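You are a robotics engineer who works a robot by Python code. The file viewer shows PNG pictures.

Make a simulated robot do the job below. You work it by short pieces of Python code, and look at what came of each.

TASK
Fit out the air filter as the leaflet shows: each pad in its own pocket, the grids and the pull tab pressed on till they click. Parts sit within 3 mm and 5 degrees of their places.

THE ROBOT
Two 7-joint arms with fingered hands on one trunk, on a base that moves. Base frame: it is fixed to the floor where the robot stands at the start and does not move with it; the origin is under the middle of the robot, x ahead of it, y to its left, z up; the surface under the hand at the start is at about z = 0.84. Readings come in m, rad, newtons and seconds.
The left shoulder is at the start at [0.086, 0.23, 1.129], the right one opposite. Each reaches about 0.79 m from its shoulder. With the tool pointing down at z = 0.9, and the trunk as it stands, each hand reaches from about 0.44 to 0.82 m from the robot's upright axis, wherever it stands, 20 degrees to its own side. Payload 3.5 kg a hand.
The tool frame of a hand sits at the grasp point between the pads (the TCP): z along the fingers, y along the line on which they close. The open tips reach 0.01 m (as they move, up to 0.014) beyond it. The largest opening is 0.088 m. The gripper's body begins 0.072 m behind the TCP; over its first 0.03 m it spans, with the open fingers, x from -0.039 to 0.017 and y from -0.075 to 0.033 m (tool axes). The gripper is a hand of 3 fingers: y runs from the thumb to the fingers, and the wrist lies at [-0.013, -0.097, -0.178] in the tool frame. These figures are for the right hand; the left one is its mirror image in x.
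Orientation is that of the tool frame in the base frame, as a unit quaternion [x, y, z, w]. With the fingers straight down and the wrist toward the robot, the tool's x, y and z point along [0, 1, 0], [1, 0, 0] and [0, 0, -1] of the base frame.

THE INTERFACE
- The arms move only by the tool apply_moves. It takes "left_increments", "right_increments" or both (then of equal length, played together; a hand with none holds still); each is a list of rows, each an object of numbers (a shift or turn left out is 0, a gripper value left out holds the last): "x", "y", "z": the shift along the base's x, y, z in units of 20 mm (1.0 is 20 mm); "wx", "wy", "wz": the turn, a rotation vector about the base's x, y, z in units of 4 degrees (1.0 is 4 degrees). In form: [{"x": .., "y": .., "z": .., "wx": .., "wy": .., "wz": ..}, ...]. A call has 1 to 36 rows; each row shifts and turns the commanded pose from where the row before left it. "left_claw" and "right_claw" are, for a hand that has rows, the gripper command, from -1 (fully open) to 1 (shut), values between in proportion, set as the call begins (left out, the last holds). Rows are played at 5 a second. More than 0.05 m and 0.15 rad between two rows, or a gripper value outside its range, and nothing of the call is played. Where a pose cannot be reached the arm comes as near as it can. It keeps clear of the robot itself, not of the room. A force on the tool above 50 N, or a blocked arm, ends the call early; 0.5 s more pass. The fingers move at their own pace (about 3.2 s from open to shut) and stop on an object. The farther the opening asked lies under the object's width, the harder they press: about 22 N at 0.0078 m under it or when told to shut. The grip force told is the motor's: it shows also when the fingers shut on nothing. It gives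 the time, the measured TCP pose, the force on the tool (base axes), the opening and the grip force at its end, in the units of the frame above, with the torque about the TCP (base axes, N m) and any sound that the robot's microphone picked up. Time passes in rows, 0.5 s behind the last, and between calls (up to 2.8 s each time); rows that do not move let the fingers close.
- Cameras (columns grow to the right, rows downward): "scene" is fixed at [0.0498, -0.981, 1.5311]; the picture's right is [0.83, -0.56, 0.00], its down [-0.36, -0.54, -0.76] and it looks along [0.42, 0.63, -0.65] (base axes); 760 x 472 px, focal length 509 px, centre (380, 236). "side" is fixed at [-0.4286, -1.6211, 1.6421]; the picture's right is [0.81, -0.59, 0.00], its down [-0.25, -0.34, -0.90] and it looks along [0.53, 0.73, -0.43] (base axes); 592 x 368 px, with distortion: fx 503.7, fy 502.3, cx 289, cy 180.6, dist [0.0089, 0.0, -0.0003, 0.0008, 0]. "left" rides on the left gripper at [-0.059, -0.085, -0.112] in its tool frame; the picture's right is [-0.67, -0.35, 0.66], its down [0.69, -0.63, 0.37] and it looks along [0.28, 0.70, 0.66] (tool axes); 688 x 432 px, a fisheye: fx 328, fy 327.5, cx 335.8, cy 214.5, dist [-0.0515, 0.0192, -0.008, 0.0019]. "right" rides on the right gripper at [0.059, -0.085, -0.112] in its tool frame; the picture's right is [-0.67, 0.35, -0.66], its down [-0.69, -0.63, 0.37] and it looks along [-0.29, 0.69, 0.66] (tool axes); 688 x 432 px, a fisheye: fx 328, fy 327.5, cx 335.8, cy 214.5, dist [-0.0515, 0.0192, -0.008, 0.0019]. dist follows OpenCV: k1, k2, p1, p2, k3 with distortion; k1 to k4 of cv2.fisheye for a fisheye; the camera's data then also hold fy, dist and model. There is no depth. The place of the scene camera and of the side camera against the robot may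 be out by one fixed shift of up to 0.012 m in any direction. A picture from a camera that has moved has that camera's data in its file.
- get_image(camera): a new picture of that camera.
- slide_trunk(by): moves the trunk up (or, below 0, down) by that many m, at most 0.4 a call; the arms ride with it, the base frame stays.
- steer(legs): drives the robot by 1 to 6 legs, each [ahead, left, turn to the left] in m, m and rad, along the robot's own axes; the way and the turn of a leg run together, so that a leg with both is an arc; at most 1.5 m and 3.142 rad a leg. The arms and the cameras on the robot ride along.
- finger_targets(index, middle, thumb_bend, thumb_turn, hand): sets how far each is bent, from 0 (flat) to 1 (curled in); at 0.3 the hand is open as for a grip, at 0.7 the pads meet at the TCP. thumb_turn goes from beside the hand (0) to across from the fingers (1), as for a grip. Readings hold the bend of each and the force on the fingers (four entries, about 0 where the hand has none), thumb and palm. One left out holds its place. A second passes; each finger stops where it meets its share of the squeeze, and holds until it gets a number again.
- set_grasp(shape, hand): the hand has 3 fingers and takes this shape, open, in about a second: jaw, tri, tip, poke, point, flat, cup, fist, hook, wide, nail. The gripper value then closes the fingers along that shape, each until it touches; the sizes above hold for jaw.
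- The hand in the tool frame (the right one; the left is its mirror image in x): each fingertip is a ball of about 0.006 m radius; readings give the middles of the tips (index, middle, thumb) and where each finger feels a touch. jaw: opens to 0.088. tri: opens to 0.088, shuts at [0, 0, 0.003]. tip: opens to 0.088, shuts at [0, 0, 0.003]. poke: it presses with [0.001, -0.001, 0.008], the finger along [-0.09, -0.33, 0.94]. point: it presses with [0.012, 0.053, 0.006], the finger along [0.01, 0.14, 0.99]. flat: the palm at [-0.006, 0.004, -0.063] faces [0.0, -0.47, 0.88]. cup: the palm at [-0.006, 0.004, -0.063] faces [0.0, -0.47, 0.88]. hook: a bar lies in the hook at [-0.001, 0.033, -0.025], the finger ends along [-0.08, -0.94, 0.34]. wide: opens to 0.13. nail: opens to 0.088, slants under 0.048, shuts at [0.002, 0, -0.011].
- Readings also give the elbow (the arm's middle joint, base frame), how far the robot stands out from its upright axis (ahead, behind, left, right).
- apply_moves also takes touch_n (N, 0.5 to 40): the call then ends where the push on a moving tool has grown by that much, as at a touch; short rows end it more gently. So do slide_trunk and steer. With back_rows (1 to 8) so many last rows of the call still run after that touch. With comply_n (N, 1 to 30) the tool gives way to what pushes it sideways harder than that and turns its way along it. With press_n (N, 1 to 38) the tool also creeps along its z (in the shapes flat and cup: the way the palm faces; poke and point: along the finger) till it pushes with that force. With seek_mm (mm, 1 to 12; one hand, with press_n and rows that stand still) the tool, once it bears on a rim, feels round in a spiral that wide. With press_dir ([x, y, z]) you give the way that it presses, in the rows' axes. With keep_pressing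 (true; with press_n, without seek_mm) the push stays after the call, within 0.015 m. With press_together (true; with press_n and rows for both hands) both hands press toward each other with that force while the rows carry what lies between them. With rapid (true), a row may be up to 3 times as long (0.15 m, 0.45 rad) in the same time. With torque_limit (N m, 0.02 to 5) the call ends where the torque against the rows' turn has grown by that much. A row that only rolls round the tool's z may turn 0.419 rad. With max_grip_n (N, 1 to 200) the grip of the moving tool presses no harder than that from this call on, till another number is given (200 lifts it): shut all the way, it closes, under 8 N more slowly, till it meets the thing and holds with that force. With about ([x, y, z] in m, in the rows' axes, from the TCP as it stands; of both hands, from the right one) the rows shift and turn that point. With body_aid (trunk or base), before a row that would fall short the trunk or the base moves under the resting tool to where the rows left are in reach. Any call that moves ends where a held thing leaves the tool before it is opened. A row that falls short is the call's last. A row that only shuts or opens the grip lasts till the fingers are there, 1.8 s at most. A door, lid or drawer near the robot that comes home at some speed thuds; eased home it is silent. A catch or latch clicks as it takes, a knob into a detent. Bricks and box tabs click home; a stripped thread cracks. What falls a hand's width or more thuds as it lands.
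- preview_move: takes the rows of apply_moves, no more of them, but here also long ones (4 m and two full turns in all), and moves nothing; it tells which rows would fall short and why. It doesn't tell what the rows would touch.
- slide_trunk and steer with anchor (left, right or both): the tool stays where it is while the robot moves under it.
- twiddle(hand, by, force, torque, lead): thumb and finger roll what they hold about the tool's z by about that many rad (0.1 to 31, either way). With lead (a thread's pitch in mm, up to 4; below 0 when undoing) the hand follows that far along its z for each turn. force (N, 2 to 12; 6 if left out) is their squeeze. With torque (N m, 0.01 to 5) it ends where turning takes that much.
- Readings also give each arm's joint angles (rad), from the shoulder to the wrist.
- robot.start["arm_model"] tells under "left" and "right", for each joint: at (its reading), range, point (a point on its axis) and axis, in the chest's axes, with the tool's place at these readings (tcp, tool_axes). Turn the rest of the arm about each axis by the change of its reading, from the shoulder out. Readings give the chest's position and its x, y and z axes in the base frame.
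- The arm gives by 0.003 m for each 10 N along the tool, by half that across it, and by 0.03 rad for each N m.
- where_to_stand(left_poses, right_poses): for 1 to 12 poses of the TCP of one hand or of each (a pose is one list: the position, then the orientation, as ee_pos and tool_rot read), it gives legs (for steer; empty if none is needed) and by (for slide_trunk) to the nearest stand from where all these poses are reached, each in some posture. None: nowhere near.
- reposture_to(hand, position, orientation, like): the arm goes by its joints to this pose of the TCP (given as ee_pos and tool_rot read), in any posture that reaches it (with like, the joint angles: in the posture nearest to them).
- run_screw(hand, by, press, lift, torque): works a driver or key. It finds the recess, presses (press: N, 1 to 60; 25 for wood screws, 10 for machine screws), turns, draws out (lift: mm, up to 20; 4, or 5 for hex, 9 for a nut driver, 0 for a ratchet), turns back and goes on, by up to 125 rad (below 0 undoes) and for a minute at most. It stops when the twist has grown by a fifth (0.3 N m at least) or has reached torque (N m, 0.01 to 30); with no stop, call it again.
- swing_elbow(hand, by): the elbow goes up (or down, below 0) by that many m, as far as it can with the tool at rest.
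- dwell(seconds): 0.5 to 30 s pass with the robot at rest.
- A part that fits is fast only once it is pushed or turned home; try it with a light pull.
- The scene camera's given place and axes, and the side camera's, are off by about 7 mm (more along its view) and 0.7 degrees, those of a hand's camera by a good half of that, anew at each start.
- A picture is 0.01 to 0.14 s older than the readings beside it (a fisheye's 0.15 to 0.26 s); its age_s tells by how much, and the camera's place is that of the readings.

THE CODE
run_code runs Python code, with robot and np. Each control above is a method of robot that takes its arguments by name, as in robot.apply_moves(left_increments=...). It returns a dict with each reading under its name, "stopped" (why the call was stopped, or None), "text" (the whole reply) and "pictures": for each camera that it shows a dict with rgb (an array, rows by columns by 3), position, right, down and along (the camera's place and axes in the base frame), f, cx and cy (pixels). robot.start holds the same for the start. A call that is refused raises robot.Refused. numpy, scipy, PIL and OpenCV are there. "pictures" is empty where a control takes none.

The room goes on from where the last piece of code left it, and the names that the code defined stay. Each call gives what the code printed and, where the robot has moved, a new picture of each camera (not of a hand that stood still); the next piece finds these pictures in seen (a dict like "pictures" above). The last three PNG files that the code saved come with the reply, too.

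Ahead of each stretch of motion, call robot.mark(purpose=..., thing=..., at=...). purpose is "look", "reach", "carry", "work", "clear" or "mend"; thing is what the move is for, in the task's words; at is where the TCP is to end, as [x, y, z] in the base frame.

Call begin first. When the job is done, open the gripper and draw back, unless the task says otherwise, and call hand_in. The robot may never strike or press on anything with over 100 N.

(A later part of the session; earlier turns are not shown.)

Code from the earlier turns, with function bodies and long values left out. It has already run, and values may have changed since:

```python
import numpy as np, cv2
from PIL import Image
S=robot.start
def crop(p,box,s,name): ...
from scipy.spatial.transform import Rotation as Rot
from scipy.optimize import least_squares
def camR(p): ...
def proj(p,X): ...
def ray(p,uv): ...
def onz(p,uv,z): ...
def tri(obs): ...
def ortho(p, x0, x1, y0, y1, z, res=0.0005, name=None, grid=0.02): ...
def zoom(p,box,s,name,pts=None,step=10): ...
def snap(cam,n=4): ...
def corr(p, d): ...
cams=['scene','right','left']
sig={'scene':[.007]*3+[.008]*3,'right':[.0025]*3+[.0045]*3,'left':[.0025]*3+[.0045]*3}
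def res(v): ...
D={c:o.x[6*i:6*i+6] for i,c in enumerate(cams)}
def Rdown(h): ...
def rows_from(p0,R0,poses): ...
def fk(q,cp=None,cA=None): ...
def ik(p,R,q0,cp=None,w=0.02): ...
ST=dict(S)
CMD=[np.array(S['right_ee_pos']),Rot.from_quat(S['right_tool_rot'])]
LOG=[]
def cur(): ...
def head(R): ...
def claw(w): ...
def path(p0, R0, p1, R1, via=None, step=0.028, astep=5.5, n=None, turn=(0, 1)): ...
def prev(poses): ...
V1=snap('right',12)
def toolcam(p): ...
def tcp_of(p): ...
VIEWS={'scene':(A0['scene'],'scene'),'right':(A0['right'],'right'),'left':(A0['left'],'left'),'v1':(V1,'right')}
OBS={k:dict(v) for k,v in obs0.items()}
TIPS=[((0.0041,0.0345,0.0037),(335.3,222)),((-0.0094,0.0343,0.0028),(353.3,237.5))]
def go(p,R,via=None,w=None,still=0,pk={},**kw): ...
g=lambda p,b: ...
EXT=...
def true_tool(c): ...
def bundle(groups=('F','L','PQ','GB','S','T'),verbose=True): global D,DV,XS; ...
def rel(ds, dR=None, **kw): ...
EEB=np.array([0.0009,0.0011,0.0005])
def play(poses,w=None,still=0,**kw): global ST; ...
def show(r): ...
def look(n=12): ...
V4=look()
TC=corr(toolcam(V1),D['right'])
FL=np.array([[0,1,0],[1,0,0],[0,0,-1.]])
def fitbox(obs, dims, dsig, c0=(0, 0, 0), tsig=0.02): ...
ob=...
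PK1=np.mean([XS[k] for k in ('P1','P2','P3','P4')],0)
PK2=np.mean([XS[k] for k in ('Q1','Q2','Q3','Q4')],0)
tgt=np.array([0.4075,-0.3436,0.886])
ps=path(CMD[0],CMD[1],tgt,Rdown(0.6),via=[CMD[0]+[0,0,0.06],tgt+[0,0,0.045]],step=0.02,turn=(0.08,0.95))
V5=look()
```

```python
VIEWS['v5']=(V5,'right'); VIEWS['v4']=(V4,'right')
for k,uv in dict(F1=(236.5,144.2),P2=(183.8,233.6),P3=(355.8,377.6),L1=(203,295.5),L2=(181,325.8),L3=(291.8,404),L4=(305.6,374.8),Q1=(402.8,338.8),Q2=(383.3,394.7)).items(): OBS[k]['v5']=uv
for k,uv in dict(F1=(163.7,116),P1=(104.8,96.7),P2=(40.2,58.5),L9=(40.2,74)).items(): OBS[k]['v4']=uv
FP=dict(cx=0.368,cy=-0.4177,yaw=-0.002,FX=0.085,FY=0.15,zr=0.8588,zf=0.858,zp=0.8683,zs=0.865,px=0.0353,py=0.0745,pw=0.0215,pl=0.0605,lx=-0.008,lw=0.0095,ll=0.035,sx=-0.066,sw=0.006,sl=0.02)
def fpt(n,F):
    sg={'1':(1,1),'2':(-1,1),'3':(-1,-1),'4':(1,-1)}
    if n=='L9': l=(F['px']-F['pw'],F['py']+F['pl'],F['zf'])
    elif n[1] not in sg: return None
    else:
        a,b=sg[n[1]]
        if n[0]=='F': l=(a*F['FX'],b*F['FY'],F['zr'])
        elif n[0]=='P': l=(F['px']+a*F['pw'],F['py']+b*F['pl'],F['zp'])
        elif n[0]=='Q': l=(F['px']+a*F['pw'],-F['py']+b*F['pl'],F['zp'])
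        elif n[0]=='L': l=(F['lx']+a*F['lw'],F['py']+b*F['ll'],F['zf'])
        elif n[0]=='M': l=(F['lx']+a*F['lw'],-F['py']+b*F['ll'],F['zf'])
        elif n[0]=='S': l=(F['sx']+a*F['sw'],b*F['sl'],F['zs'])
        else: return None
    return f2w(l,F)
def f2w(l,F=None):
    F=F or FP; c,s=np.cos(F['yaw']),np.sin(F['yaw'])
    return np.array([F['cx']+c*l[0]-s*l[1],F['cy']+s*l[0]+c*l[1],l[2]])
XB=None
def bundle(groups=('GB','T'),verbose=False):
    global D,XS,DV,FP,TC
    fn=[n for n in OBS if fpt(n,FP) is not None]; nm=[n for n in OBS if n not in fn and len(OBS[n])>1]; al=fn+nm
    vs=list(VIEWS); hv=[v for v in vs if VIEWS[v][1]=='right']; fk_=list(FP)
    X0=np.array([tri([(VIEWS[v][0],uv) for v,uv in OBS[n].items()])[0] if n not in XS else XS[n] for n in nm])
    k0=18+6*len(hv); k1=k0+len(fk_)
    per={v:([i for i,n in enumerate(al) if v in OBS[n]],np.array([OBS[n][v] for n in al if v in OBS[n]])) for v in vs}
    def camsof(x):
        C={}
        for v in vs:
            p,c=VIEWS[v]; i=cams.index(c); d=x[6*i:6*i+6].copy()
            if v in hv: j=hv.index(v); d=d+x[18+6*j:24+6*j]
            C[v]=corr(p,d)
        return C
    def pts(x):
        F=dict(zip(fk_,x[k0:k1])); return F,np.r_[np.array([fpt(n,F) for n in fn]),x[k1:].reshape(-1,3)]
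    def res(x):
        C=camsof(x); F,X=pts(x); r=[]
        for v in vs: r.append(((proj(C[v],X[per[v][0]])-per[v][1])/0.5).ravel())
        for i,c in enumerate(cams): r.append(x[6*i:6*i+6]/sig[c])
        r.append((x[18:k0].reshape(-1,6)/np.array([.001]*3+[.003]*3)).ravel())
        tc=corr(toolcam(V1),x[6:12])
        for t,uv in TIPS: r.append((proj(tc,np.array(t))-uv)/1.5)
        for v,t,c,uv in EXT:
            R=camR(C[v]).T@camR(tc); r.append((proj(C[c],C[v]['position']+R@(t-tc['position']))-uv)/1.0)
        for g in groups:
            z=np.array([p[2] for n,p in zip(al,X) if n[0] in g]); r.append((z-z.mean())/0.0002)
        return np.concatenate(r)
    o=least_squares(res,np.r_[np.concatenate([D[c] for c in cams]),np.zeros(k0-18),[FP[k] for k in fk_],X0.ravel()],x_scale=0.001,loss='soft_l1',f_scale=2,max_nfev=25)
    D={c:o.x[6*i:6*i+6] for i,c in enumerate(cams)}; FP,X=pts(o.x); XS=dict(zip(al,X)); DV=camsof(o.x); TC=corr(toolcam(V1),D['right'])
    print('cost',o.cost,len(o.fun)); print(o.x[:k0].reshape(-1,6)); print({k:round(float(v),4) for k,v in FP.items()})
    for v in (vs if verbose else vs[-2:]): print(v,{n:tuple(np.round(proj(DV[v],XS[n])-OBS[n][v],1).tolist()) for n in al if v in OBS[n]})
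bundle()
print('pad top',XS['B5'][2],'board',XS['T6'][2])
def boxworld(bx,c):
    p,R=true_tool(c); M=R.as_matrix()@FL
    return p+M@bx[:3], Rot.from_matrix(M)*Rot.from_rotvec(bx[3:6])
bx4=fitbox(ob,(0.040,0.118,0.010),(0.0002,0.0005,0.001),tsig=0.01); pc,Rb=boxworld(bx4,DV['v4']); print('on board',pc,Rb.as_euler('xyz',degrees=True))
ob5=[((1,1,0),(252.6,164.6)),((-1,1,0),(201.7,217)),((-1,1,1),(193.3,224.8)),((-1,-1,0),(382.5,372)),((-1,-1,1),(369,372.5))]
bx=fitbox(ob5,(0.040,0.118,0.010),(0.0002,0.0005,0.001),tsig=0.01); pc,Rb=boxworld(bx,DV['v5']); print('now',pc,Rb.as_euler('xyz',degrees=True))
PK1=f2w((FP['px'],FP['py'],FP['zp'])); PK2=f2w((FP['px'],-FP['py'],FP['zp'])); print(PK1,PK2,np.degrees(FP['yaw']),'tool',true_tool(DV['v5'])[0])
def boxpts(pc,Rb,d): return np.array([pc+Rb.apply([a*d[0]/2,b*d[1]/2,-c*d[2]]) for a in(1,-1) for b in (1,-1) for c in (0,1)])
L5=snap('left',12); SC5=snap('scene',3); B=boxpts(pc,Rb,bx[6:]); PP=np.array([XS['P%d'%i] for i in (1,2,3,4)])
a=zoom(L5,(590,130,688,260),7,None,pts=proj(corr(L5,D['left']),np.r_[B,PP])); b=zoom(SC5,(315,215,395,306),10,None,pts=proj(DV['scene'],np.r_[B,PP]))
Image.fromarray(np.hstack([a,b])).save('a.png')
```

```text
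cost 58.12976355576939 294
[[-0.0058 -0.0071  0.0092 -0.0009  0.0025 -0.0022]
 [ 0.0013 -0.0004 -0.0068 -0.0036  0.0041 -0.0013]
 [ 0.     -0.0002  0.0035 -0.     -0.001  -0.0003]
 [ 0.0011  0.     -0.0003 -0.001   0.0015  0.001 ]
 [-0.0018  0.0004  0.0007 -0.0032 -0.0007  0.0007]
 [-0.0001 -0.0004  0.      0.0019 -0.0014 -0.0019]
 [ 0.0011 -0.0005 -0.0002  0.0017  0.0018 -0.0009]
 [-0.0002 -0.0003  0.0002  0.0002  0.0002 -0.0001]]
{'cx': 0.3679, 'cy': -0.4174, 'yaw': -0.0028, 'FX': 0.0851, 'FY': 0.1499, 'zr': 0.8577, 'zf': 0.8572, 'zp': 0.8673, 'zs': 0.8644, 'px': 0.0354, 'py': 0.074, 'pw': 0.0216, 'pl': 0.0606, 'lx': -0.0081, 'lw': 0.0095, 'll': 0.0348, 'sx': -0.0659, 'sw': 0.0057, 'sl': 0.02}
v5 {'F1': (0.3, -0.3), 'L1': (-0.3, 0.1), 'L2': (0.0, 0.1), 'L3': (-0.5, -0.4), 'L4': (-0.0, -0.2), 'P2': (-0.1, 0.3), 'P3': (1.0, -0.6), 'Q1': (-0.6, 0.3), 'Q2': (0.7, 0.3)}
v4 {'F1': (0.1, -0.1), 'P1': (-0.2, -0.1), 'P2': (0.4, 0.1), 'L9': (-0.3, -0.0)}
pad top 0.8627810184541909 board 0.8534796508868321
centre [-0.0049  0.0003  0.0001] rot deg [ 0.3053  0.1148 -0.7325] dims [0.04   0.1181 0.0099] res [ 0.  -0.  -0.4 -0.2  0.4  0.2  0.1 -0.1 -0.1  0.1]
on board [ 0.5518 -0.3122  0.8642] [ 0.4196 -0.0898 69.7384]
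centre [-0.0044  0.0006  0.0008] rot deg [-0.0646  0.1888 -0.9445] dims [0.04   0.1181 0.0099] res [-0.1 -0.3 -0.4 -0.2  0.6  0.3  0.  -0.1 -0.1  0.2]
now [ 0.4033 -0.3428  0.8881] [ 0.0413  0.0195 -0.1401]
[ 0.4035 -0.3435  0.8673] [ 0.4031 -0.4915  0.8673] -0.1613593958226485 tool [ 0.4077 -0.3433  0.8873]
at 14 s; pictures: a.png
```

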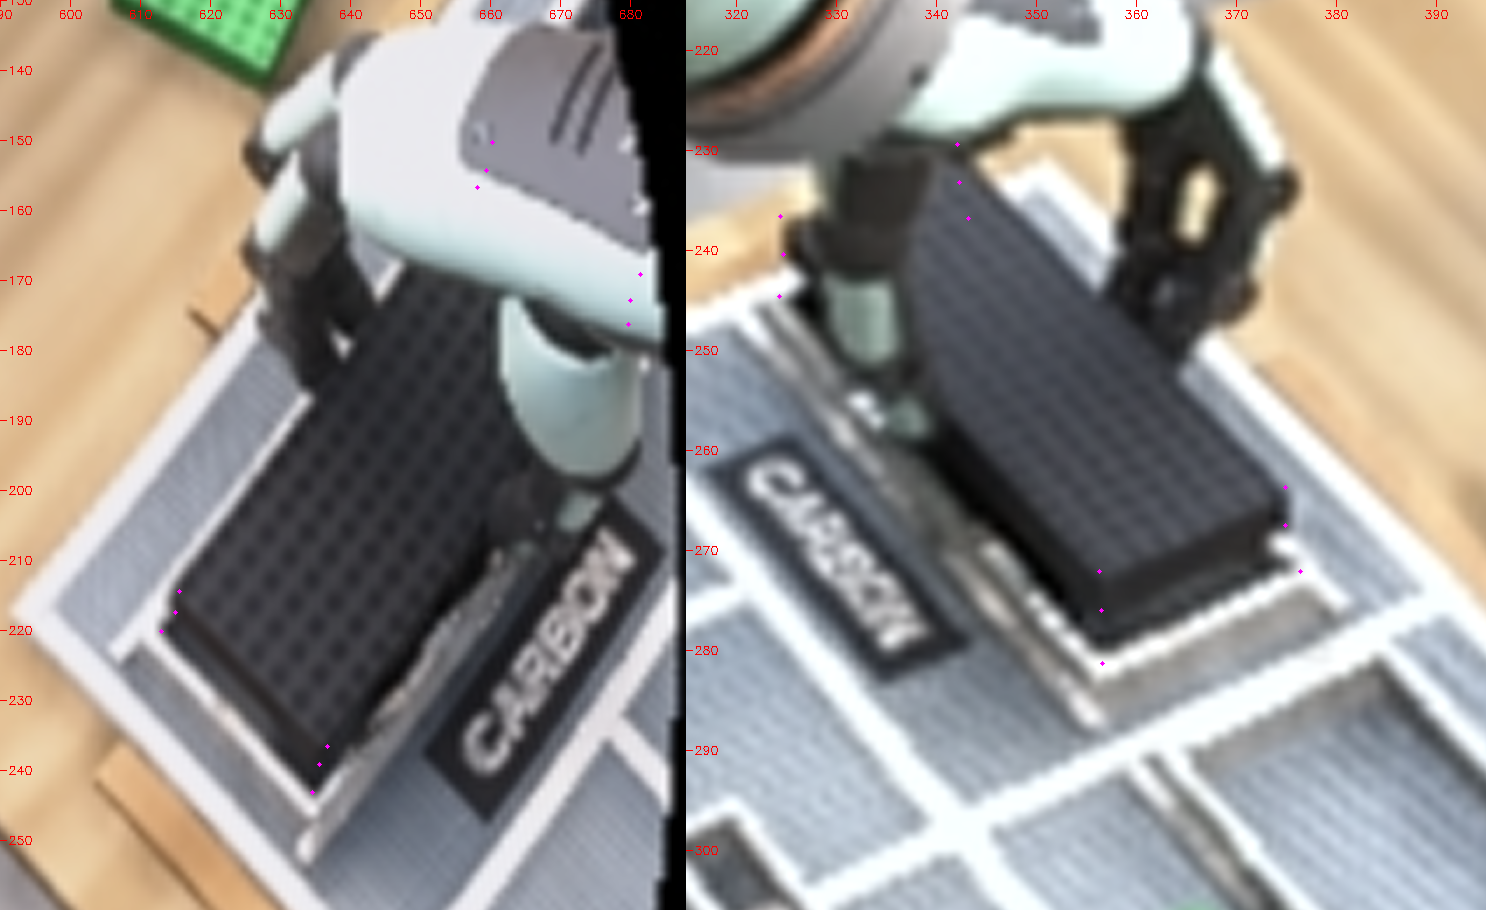

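```python
r=rel([(-0.0001,-0.0002,-0.003),(-0.0001,-0.0002,-0.003),(0,0,-0.002)]+[(0,0,-0.0008)]*8,touch_n=2)
V6=look()
zoom(V6,(150,120,420,410),4.4,'b.png',pts=proj(corr(V6,D['right']),np.array(list(XS.values()))))
L6=snap('left',12); SC6=snap('scene',3)
a=zoom(L6,(590,130,688,260),7,None); b=zoom(SC6,(315,215,395,306),10,None)
Image.fromarray(np.hstack([a,b])).save('a.png')
```

```text
t 15.8 stopped stopped in row 6 (right hand): the force on the tool changed by as much as was asked; the commanded pose now lies on the row's line, as far along as the tool got pos [ 0.4049 -0.3435  0.8771] head 0.65 zax [ 0.0014  0.0014 -1.    ] F [-0.4, -0.2, 0.0] T [0.0, 0.01, 0.03] w 0.0351 gf 9.0
  tips [[0.0049, 0.022, 0.0033], [-0.0097, 0.0221, 0.0028], [0.0002, -0.0277, 0.0022]] ff [5.0, 3.2, 0.0, 0.0, 9.0, 0.0] q [1.367, 1.932, -1.564, 2.452, 1.002, -0.871, 1.51]
  >> right_touch: [[0.005, 0.0173, 0.0046], [-0.0102, 0.0178, 0.0036], [-0.0003, -0.0243, 0.0024]]
  CMD [ 0.4073 -0.344   0.8776]
cam tcp [ 0.4064 -0.3429  0.8763] head 0.83 zax [ 0.0014  0.0014 -1.    ] cam-cmd [-0.0009  0.0011 -0.0013] cam-ee [ 0.0015  0.0006 -0.0008]
at 16 s; pictures: scene, right, side, b.png, a.png
```

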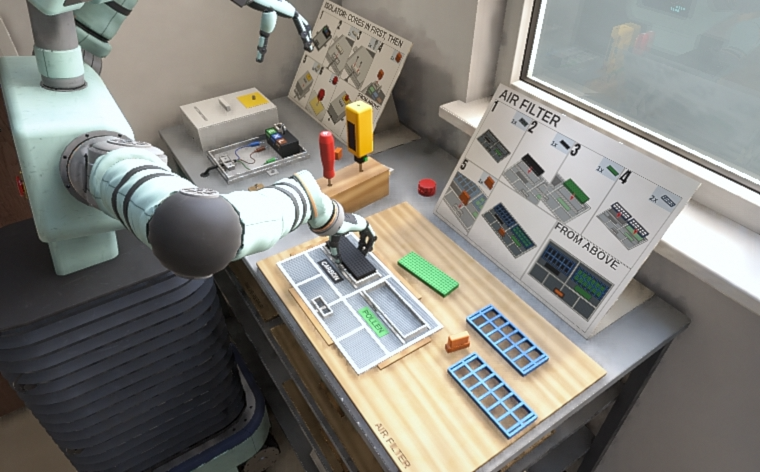

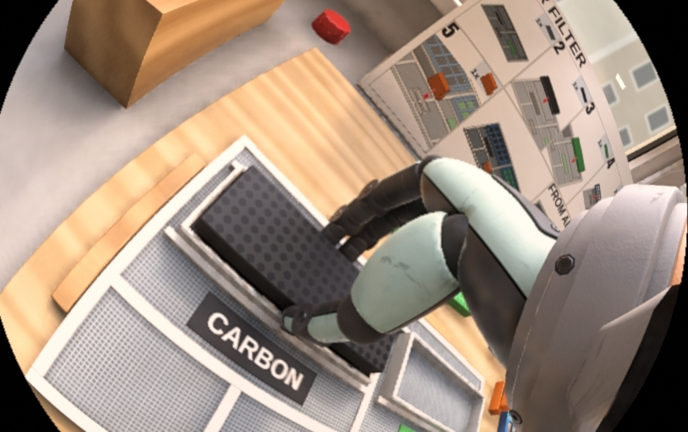

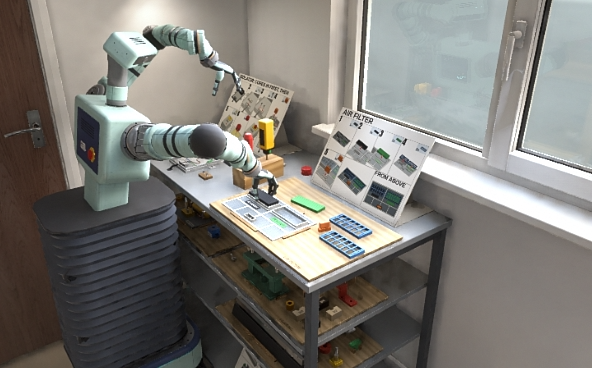

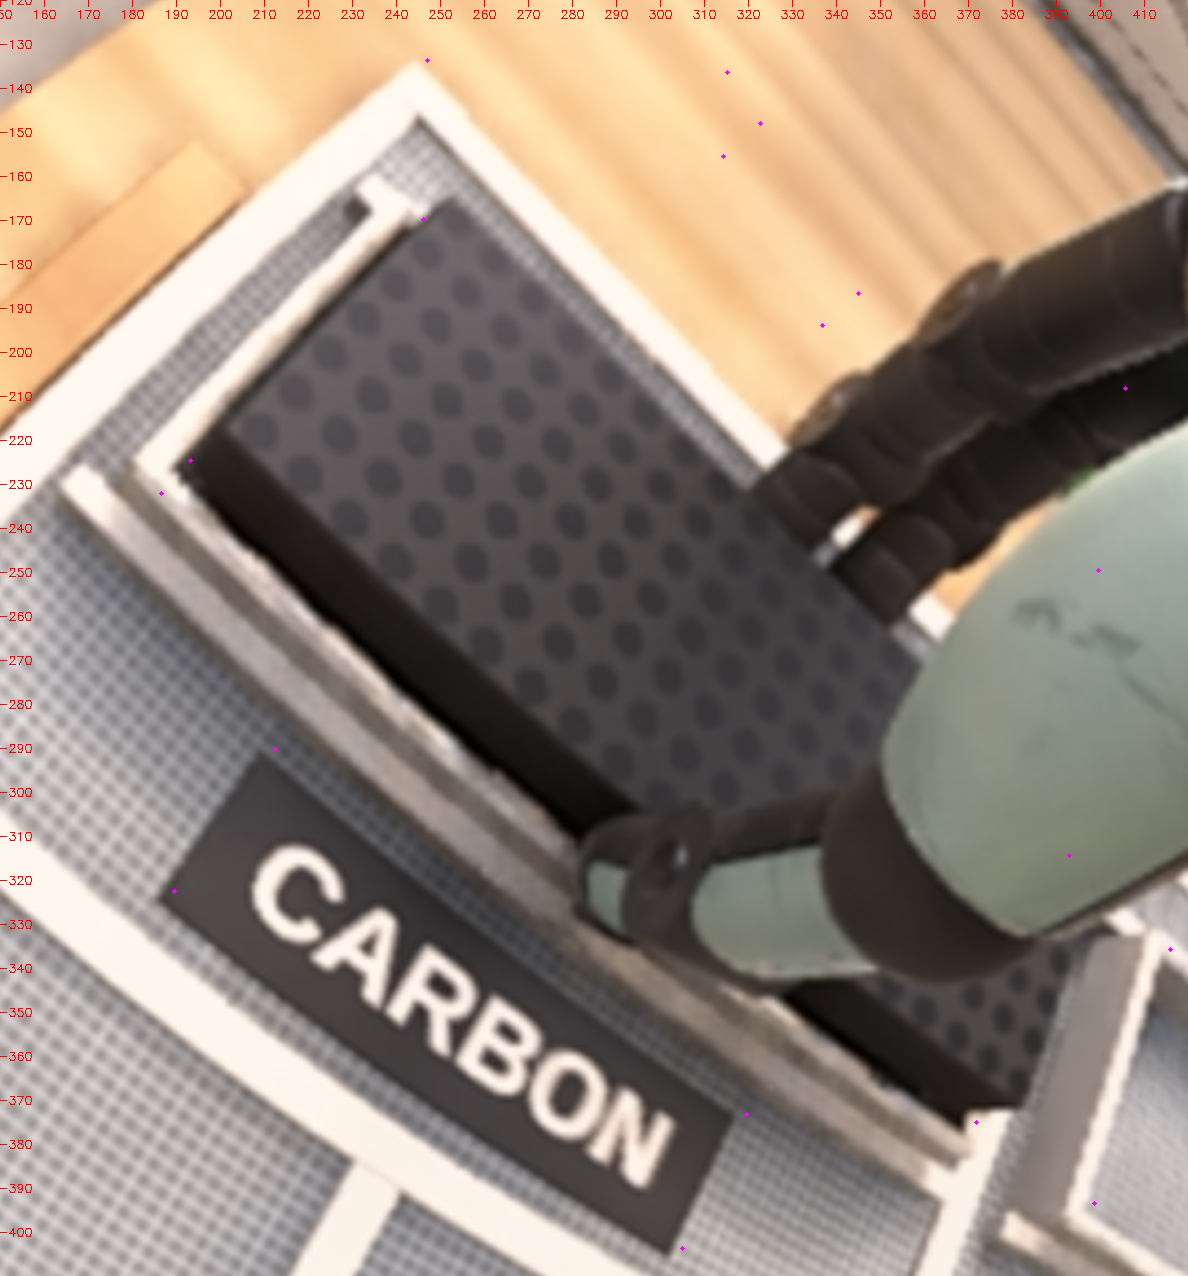

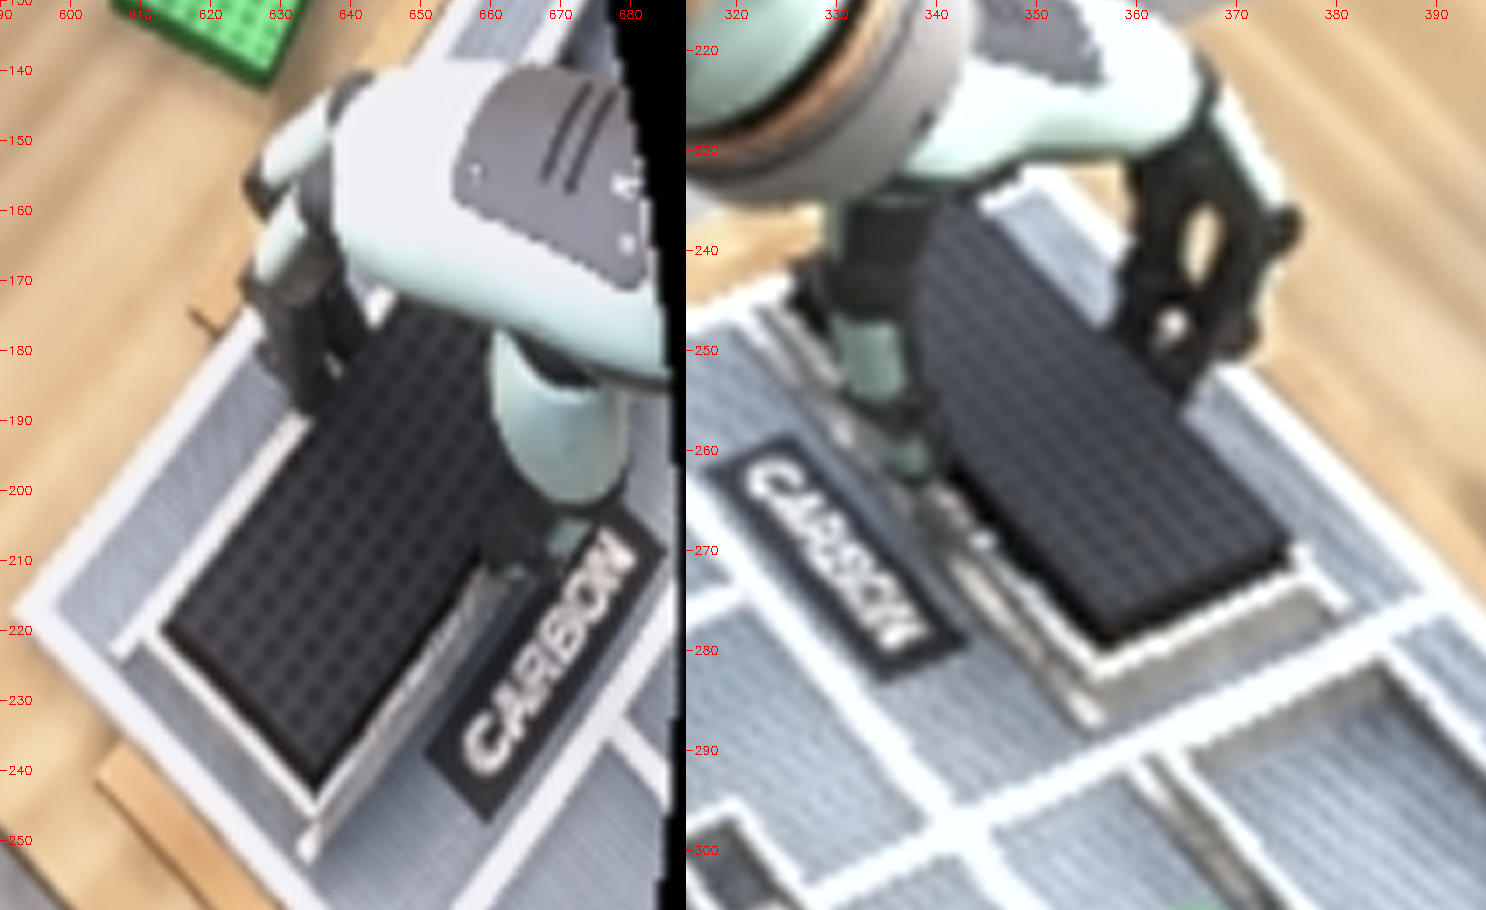

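```python
robot.mark(purpose='clear',thing='carbon pad',at=[0.4073,-0.344,0.884])
r=rel([(0,0,0),(0,0,0),(0,0,0.002),(0,0,0.004)],w=0.058)
V7=look()
zoom(V7,(150,120,420,410),4,'b.png')
L6=snap('left',12); SC6=snap('scene',3)
a=zoom(L6,(590,130,688,260),5.6,None); b=zoom(SC6,(315,215,395,306),8,None)
Image.fromarray(np.hstack([a,b])).save('a.png')
G=np.array([XS['G%d'%i] for i in (1,2,3,4)]); print(G,G.mean(0),np.degrees(np.arctan2(*(G[0]+G[1]-G[2]-G[3])[[1,0]]))-90)
```

```text
t 17.8 stopped None pos [ 0.4054 -0.3436  0.8845] head 0.57 zax [ 0.0042 -0.0014 -1.    ] F [0.0, -0.3, 1.0] T [0.0, -0.02, 0.02] w 0.0611 gf 0.0
  tips [[0.0051, 0.0348, 0.0039], [-0.0102, 0.035, 0.003], [-0.0002, -0.0356, 0.0034]] ff [0.0, 0.0, 0.1, 0.0, 0.0, 0.1] q [1.377, 1.944, -1.552, 2.457, 1.037, -0.878, 1.489]
  CMD [ 0.4073 -0.344   0.8836]
cam tcp [ 0.4072 -0.3443  0.8845] head 0.77 zax [ 0.003   0.0001 -1.    ] cam-cmd [-0.0001 -0.0003  0.0009] cam-ee [ 0.0018 -0.0007  0.    ]
[[ 0.5184 -0.3896  0.8627]
 [ 0.4776 -0.3964  0.8627]
 [ 0.4976 -0.5123  0.8627]
 [ 0.5372 -0.5079  0.8627]] [ 0.5077 -0.4515  0.8627] 9.40370218497553
at 18 s; pictures: scene, right, side, b.png, a.png
```

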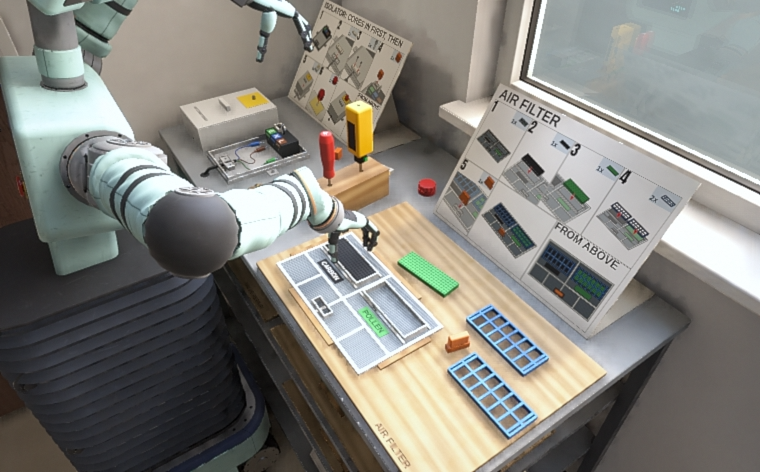

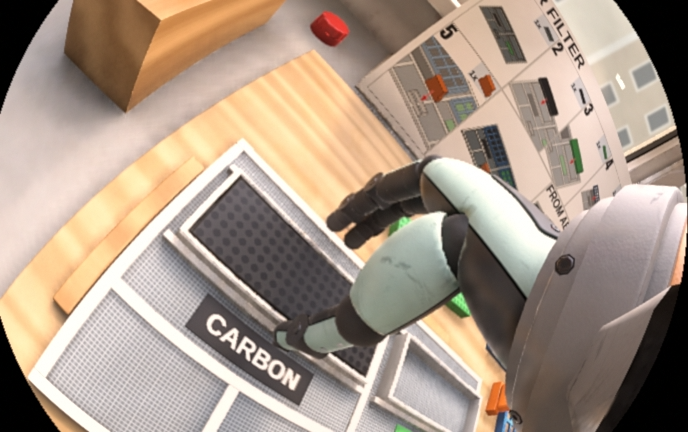

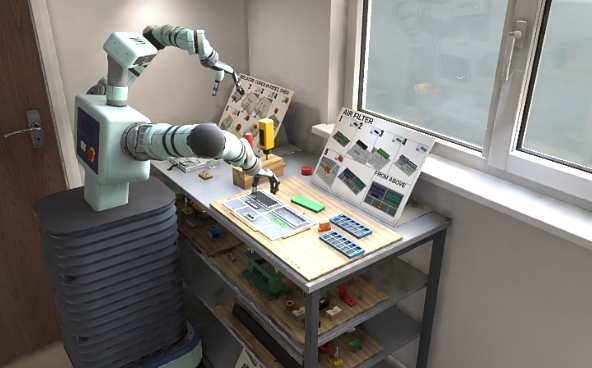

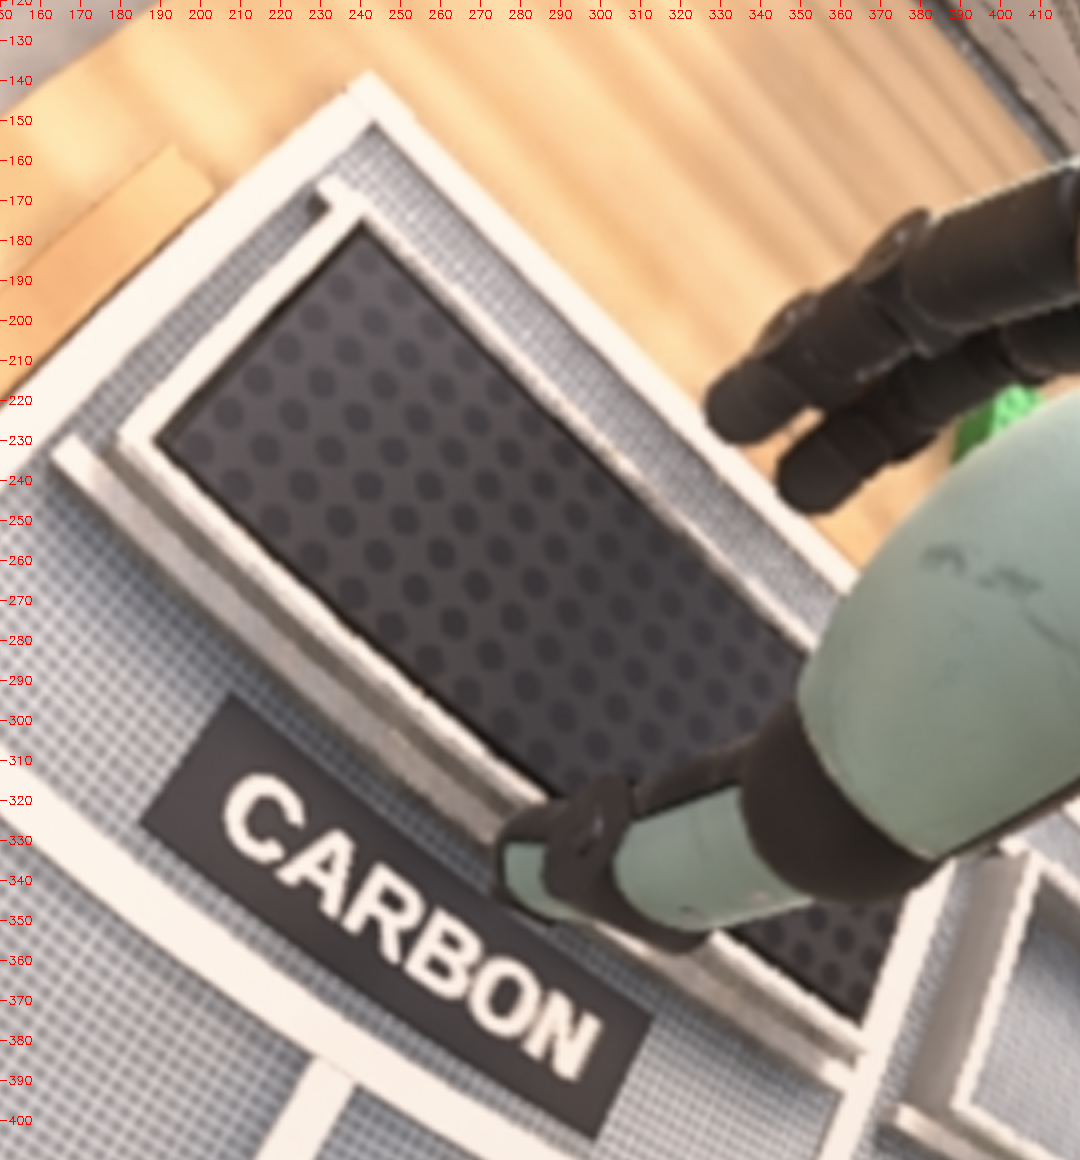

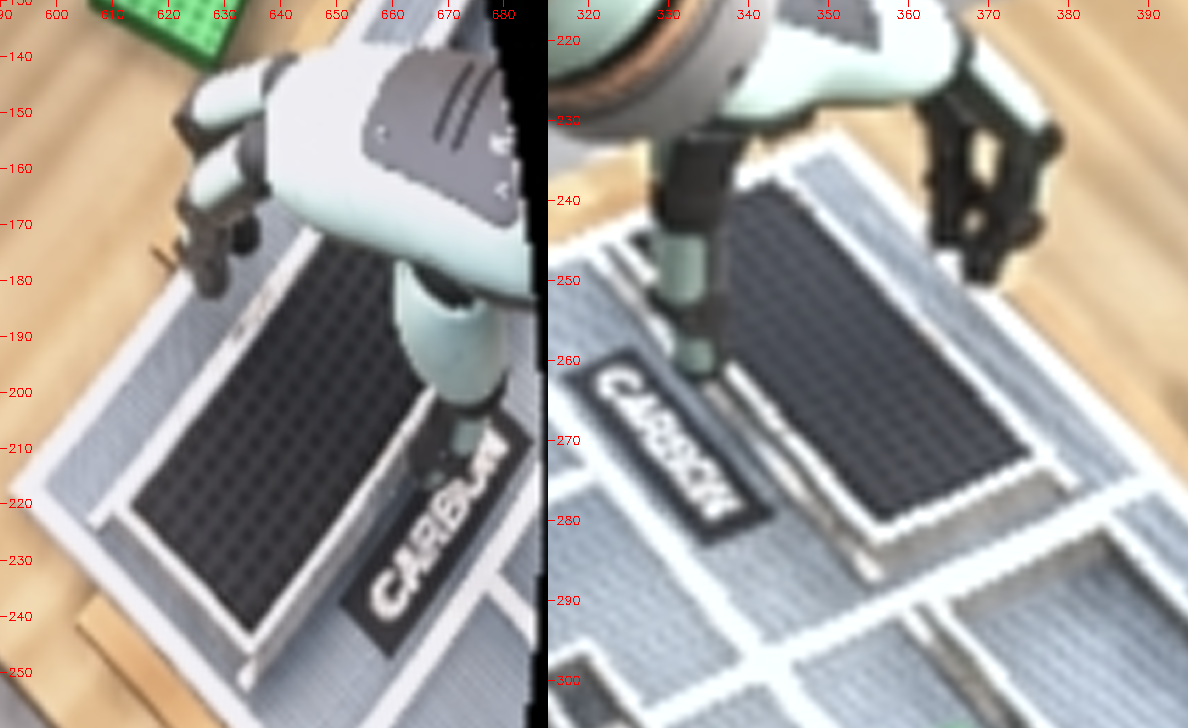

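```python
robot.mark(purpose='reach',thing='pollen pad',at=[0.5116,-0.4512,0.8635])
tgt=np.array([0.5116,-0.4512,0.879])
ps=path(CMD[0],CMD[1],tgt,Rdown(10),via=[CMD[0]+[0.005,-0.005,0.03],tgt+[0,0,0.035]],step=0.022)
prev(ps); play(ps,still=1)
V8=look(); SC=snap('scene',2)
c=corr(V8,D['right'])
zoom(V8,(0,40,440,432),3,'a.png',step=20,pts=proj(c,np.array([XS[k] for k in XS if k[0] not in 'BT'])))
ortho(c,0.44,0.58,-0.54,-0.37,0.8632,0.00025,'b.png',0.02)
```

```text
every row is in reach
right fingertips at the last pose, as now bent (base frame): [[0.544, -0.44, 0.875], [0.546, -0.455, 0.876], [0.474, -0.457, 0.875]]
t 20.2 stopped None pos [ 0.509  -0.4507  0.8781] head 9.82 zax [ 0.  0. -1.] F [-0.2, 0.3, -1.2] T [0.02, -0.01, -0.02] w 0.0612 gf 0.0
  tips [[0.0051, 0.0348, 0.0039], [-0.0102, 0.035, 0.003], [-0.0002, -0.0356, 0.0034]] ff [0.0, 0.1, 0.0, 0.0, 0.0, 0.0] q [1.351, 1.792, -1.527, 1.815, 1.745, -0.567, 0.363]
  CMD [ 0.5116 -0.4512  0.879 ]
cam tcp [ 0.5112 -0.45    0.8788] head 9.96 zax [ 0.001   0.0008 -1.    ] cam-cmd [-0.0004  0.0012 -0.0002] cam-ee [0.0022 0.0007 0.0007]
at 20 s; pictures: scene, right, side, a.png, b.png
```

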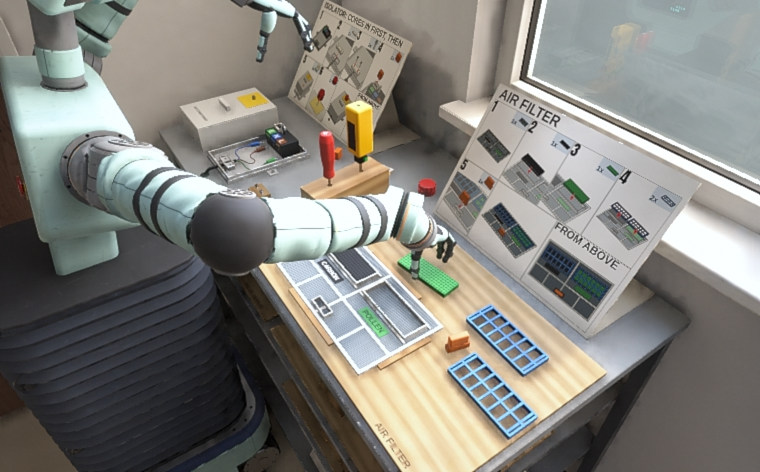

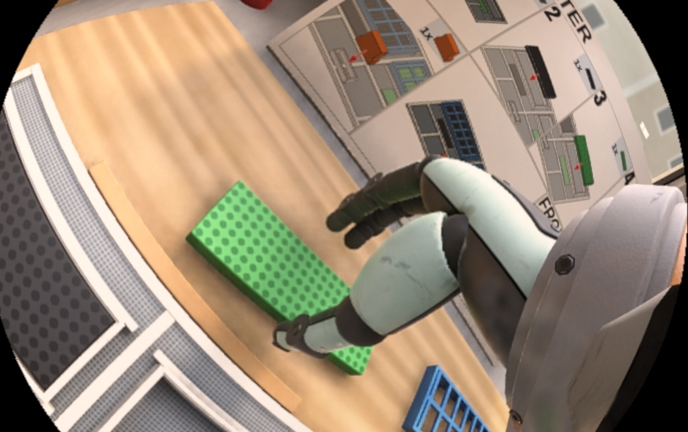

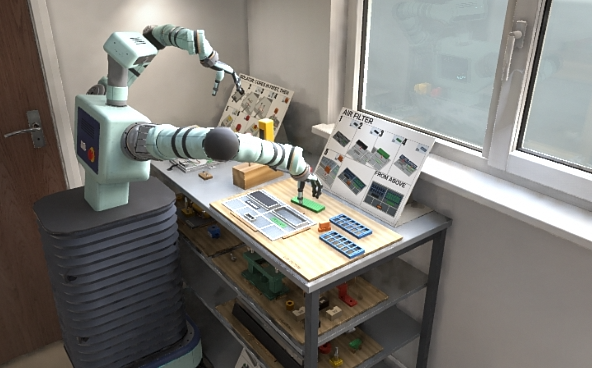

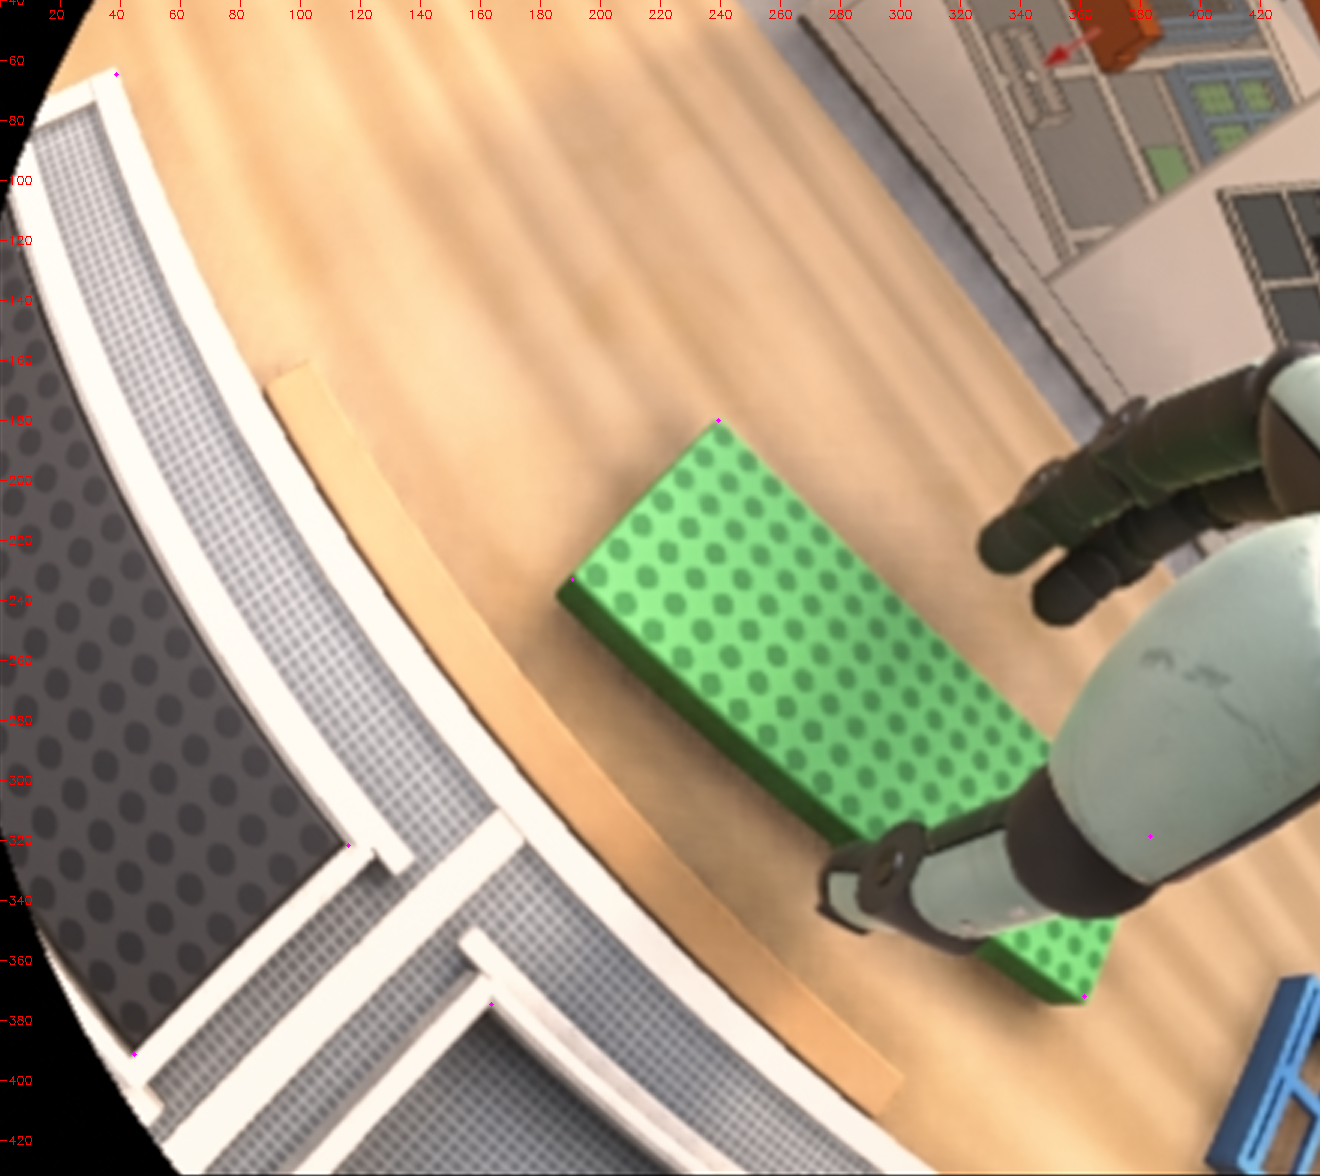

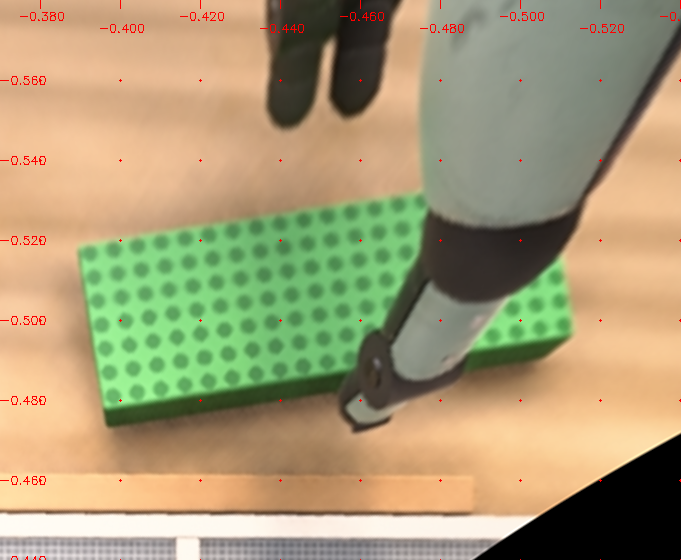

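```python
r=rel([(-0.0003,-0.0004,-0.004),(-0.0003,-0.0004,-0.005),(0,0,-0.0035),(0,0,-0.0015),(0,0,-0.0008)],touch_n=2.5)
if not r['stopped']:
    r=rel([(0,0,0)],w=0.0,still=2,max_grip_n=9)
V9=look()
zoom(V9,(20,120,420,432),3.3,'a.png',step=20,pts=proj(corr(V9,D['right']),np.array([XS[k] for k in XS if k[0] not in 'BT'])))
```

```text
t 21.4 stopped None pos [ 0.5083 -0.4528  0.8642] head 9.82 zax [ 0.  0. -1.] F [-0.7, 0.0, -0.7] T [0.01, -0.01, 0.04] w 0.0612 gf 0.0
  tips [[0.0051, 0.0348, 0.0039], [-0.0102, 0.035, 0.003], [-0.0002, -0.0356, 0.0034]] ff [0.0, 0.0, 0.1, 0.0, 0.0, 0.0] q [1.325, 1.775, -1.536, 1.798, 1.719, -0.527, 0.358]
  CMD [ 0.511  -0.452   0.8642]
t 23.6 stopped None pos [ 0.5083 -0.4528  0.8642] head 9.82 zax [ 0.  0. -1.] F [-0.3, 1.0, 0.1] T [-0.03, -0.03, -0.01] w 0.0343 gf 9.4
  tips [[0.0048, 0.0198, 0.0038], [-0.0086, 0.0201, 0.0022], [-0.0002, -0.0297, 0.0033]] ff [5.8, 3.4, 0.0, 0.1, 9.1, 0.0] q [1.325, 1.775, -1.536, 1.799, 1.717, -0.527, 0.358]
  >> left_mean force: [0.07, -0.04, 0.03]
  >> right_mean force: [-0.02, -0.12, 0.13]
  >> right_touch: [[0.0055, 0.0164, 0.0034], [-0.0086, 0.016, 0.0027], [0.0001, -0.0262, 0.003]]
  CMD [ 0.511  -0.452   0.8642]
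cam tcp [ 0.512  -0.4508  0.8655] head 9.91 zax [ 0.0025  0.0002 -1.    ] cam-cmd [0.001  0.0012 0.0013] cam-ee [0.0037 0.002  0.0013]
at 24 s; pictures: scene, right, side, a.png
```

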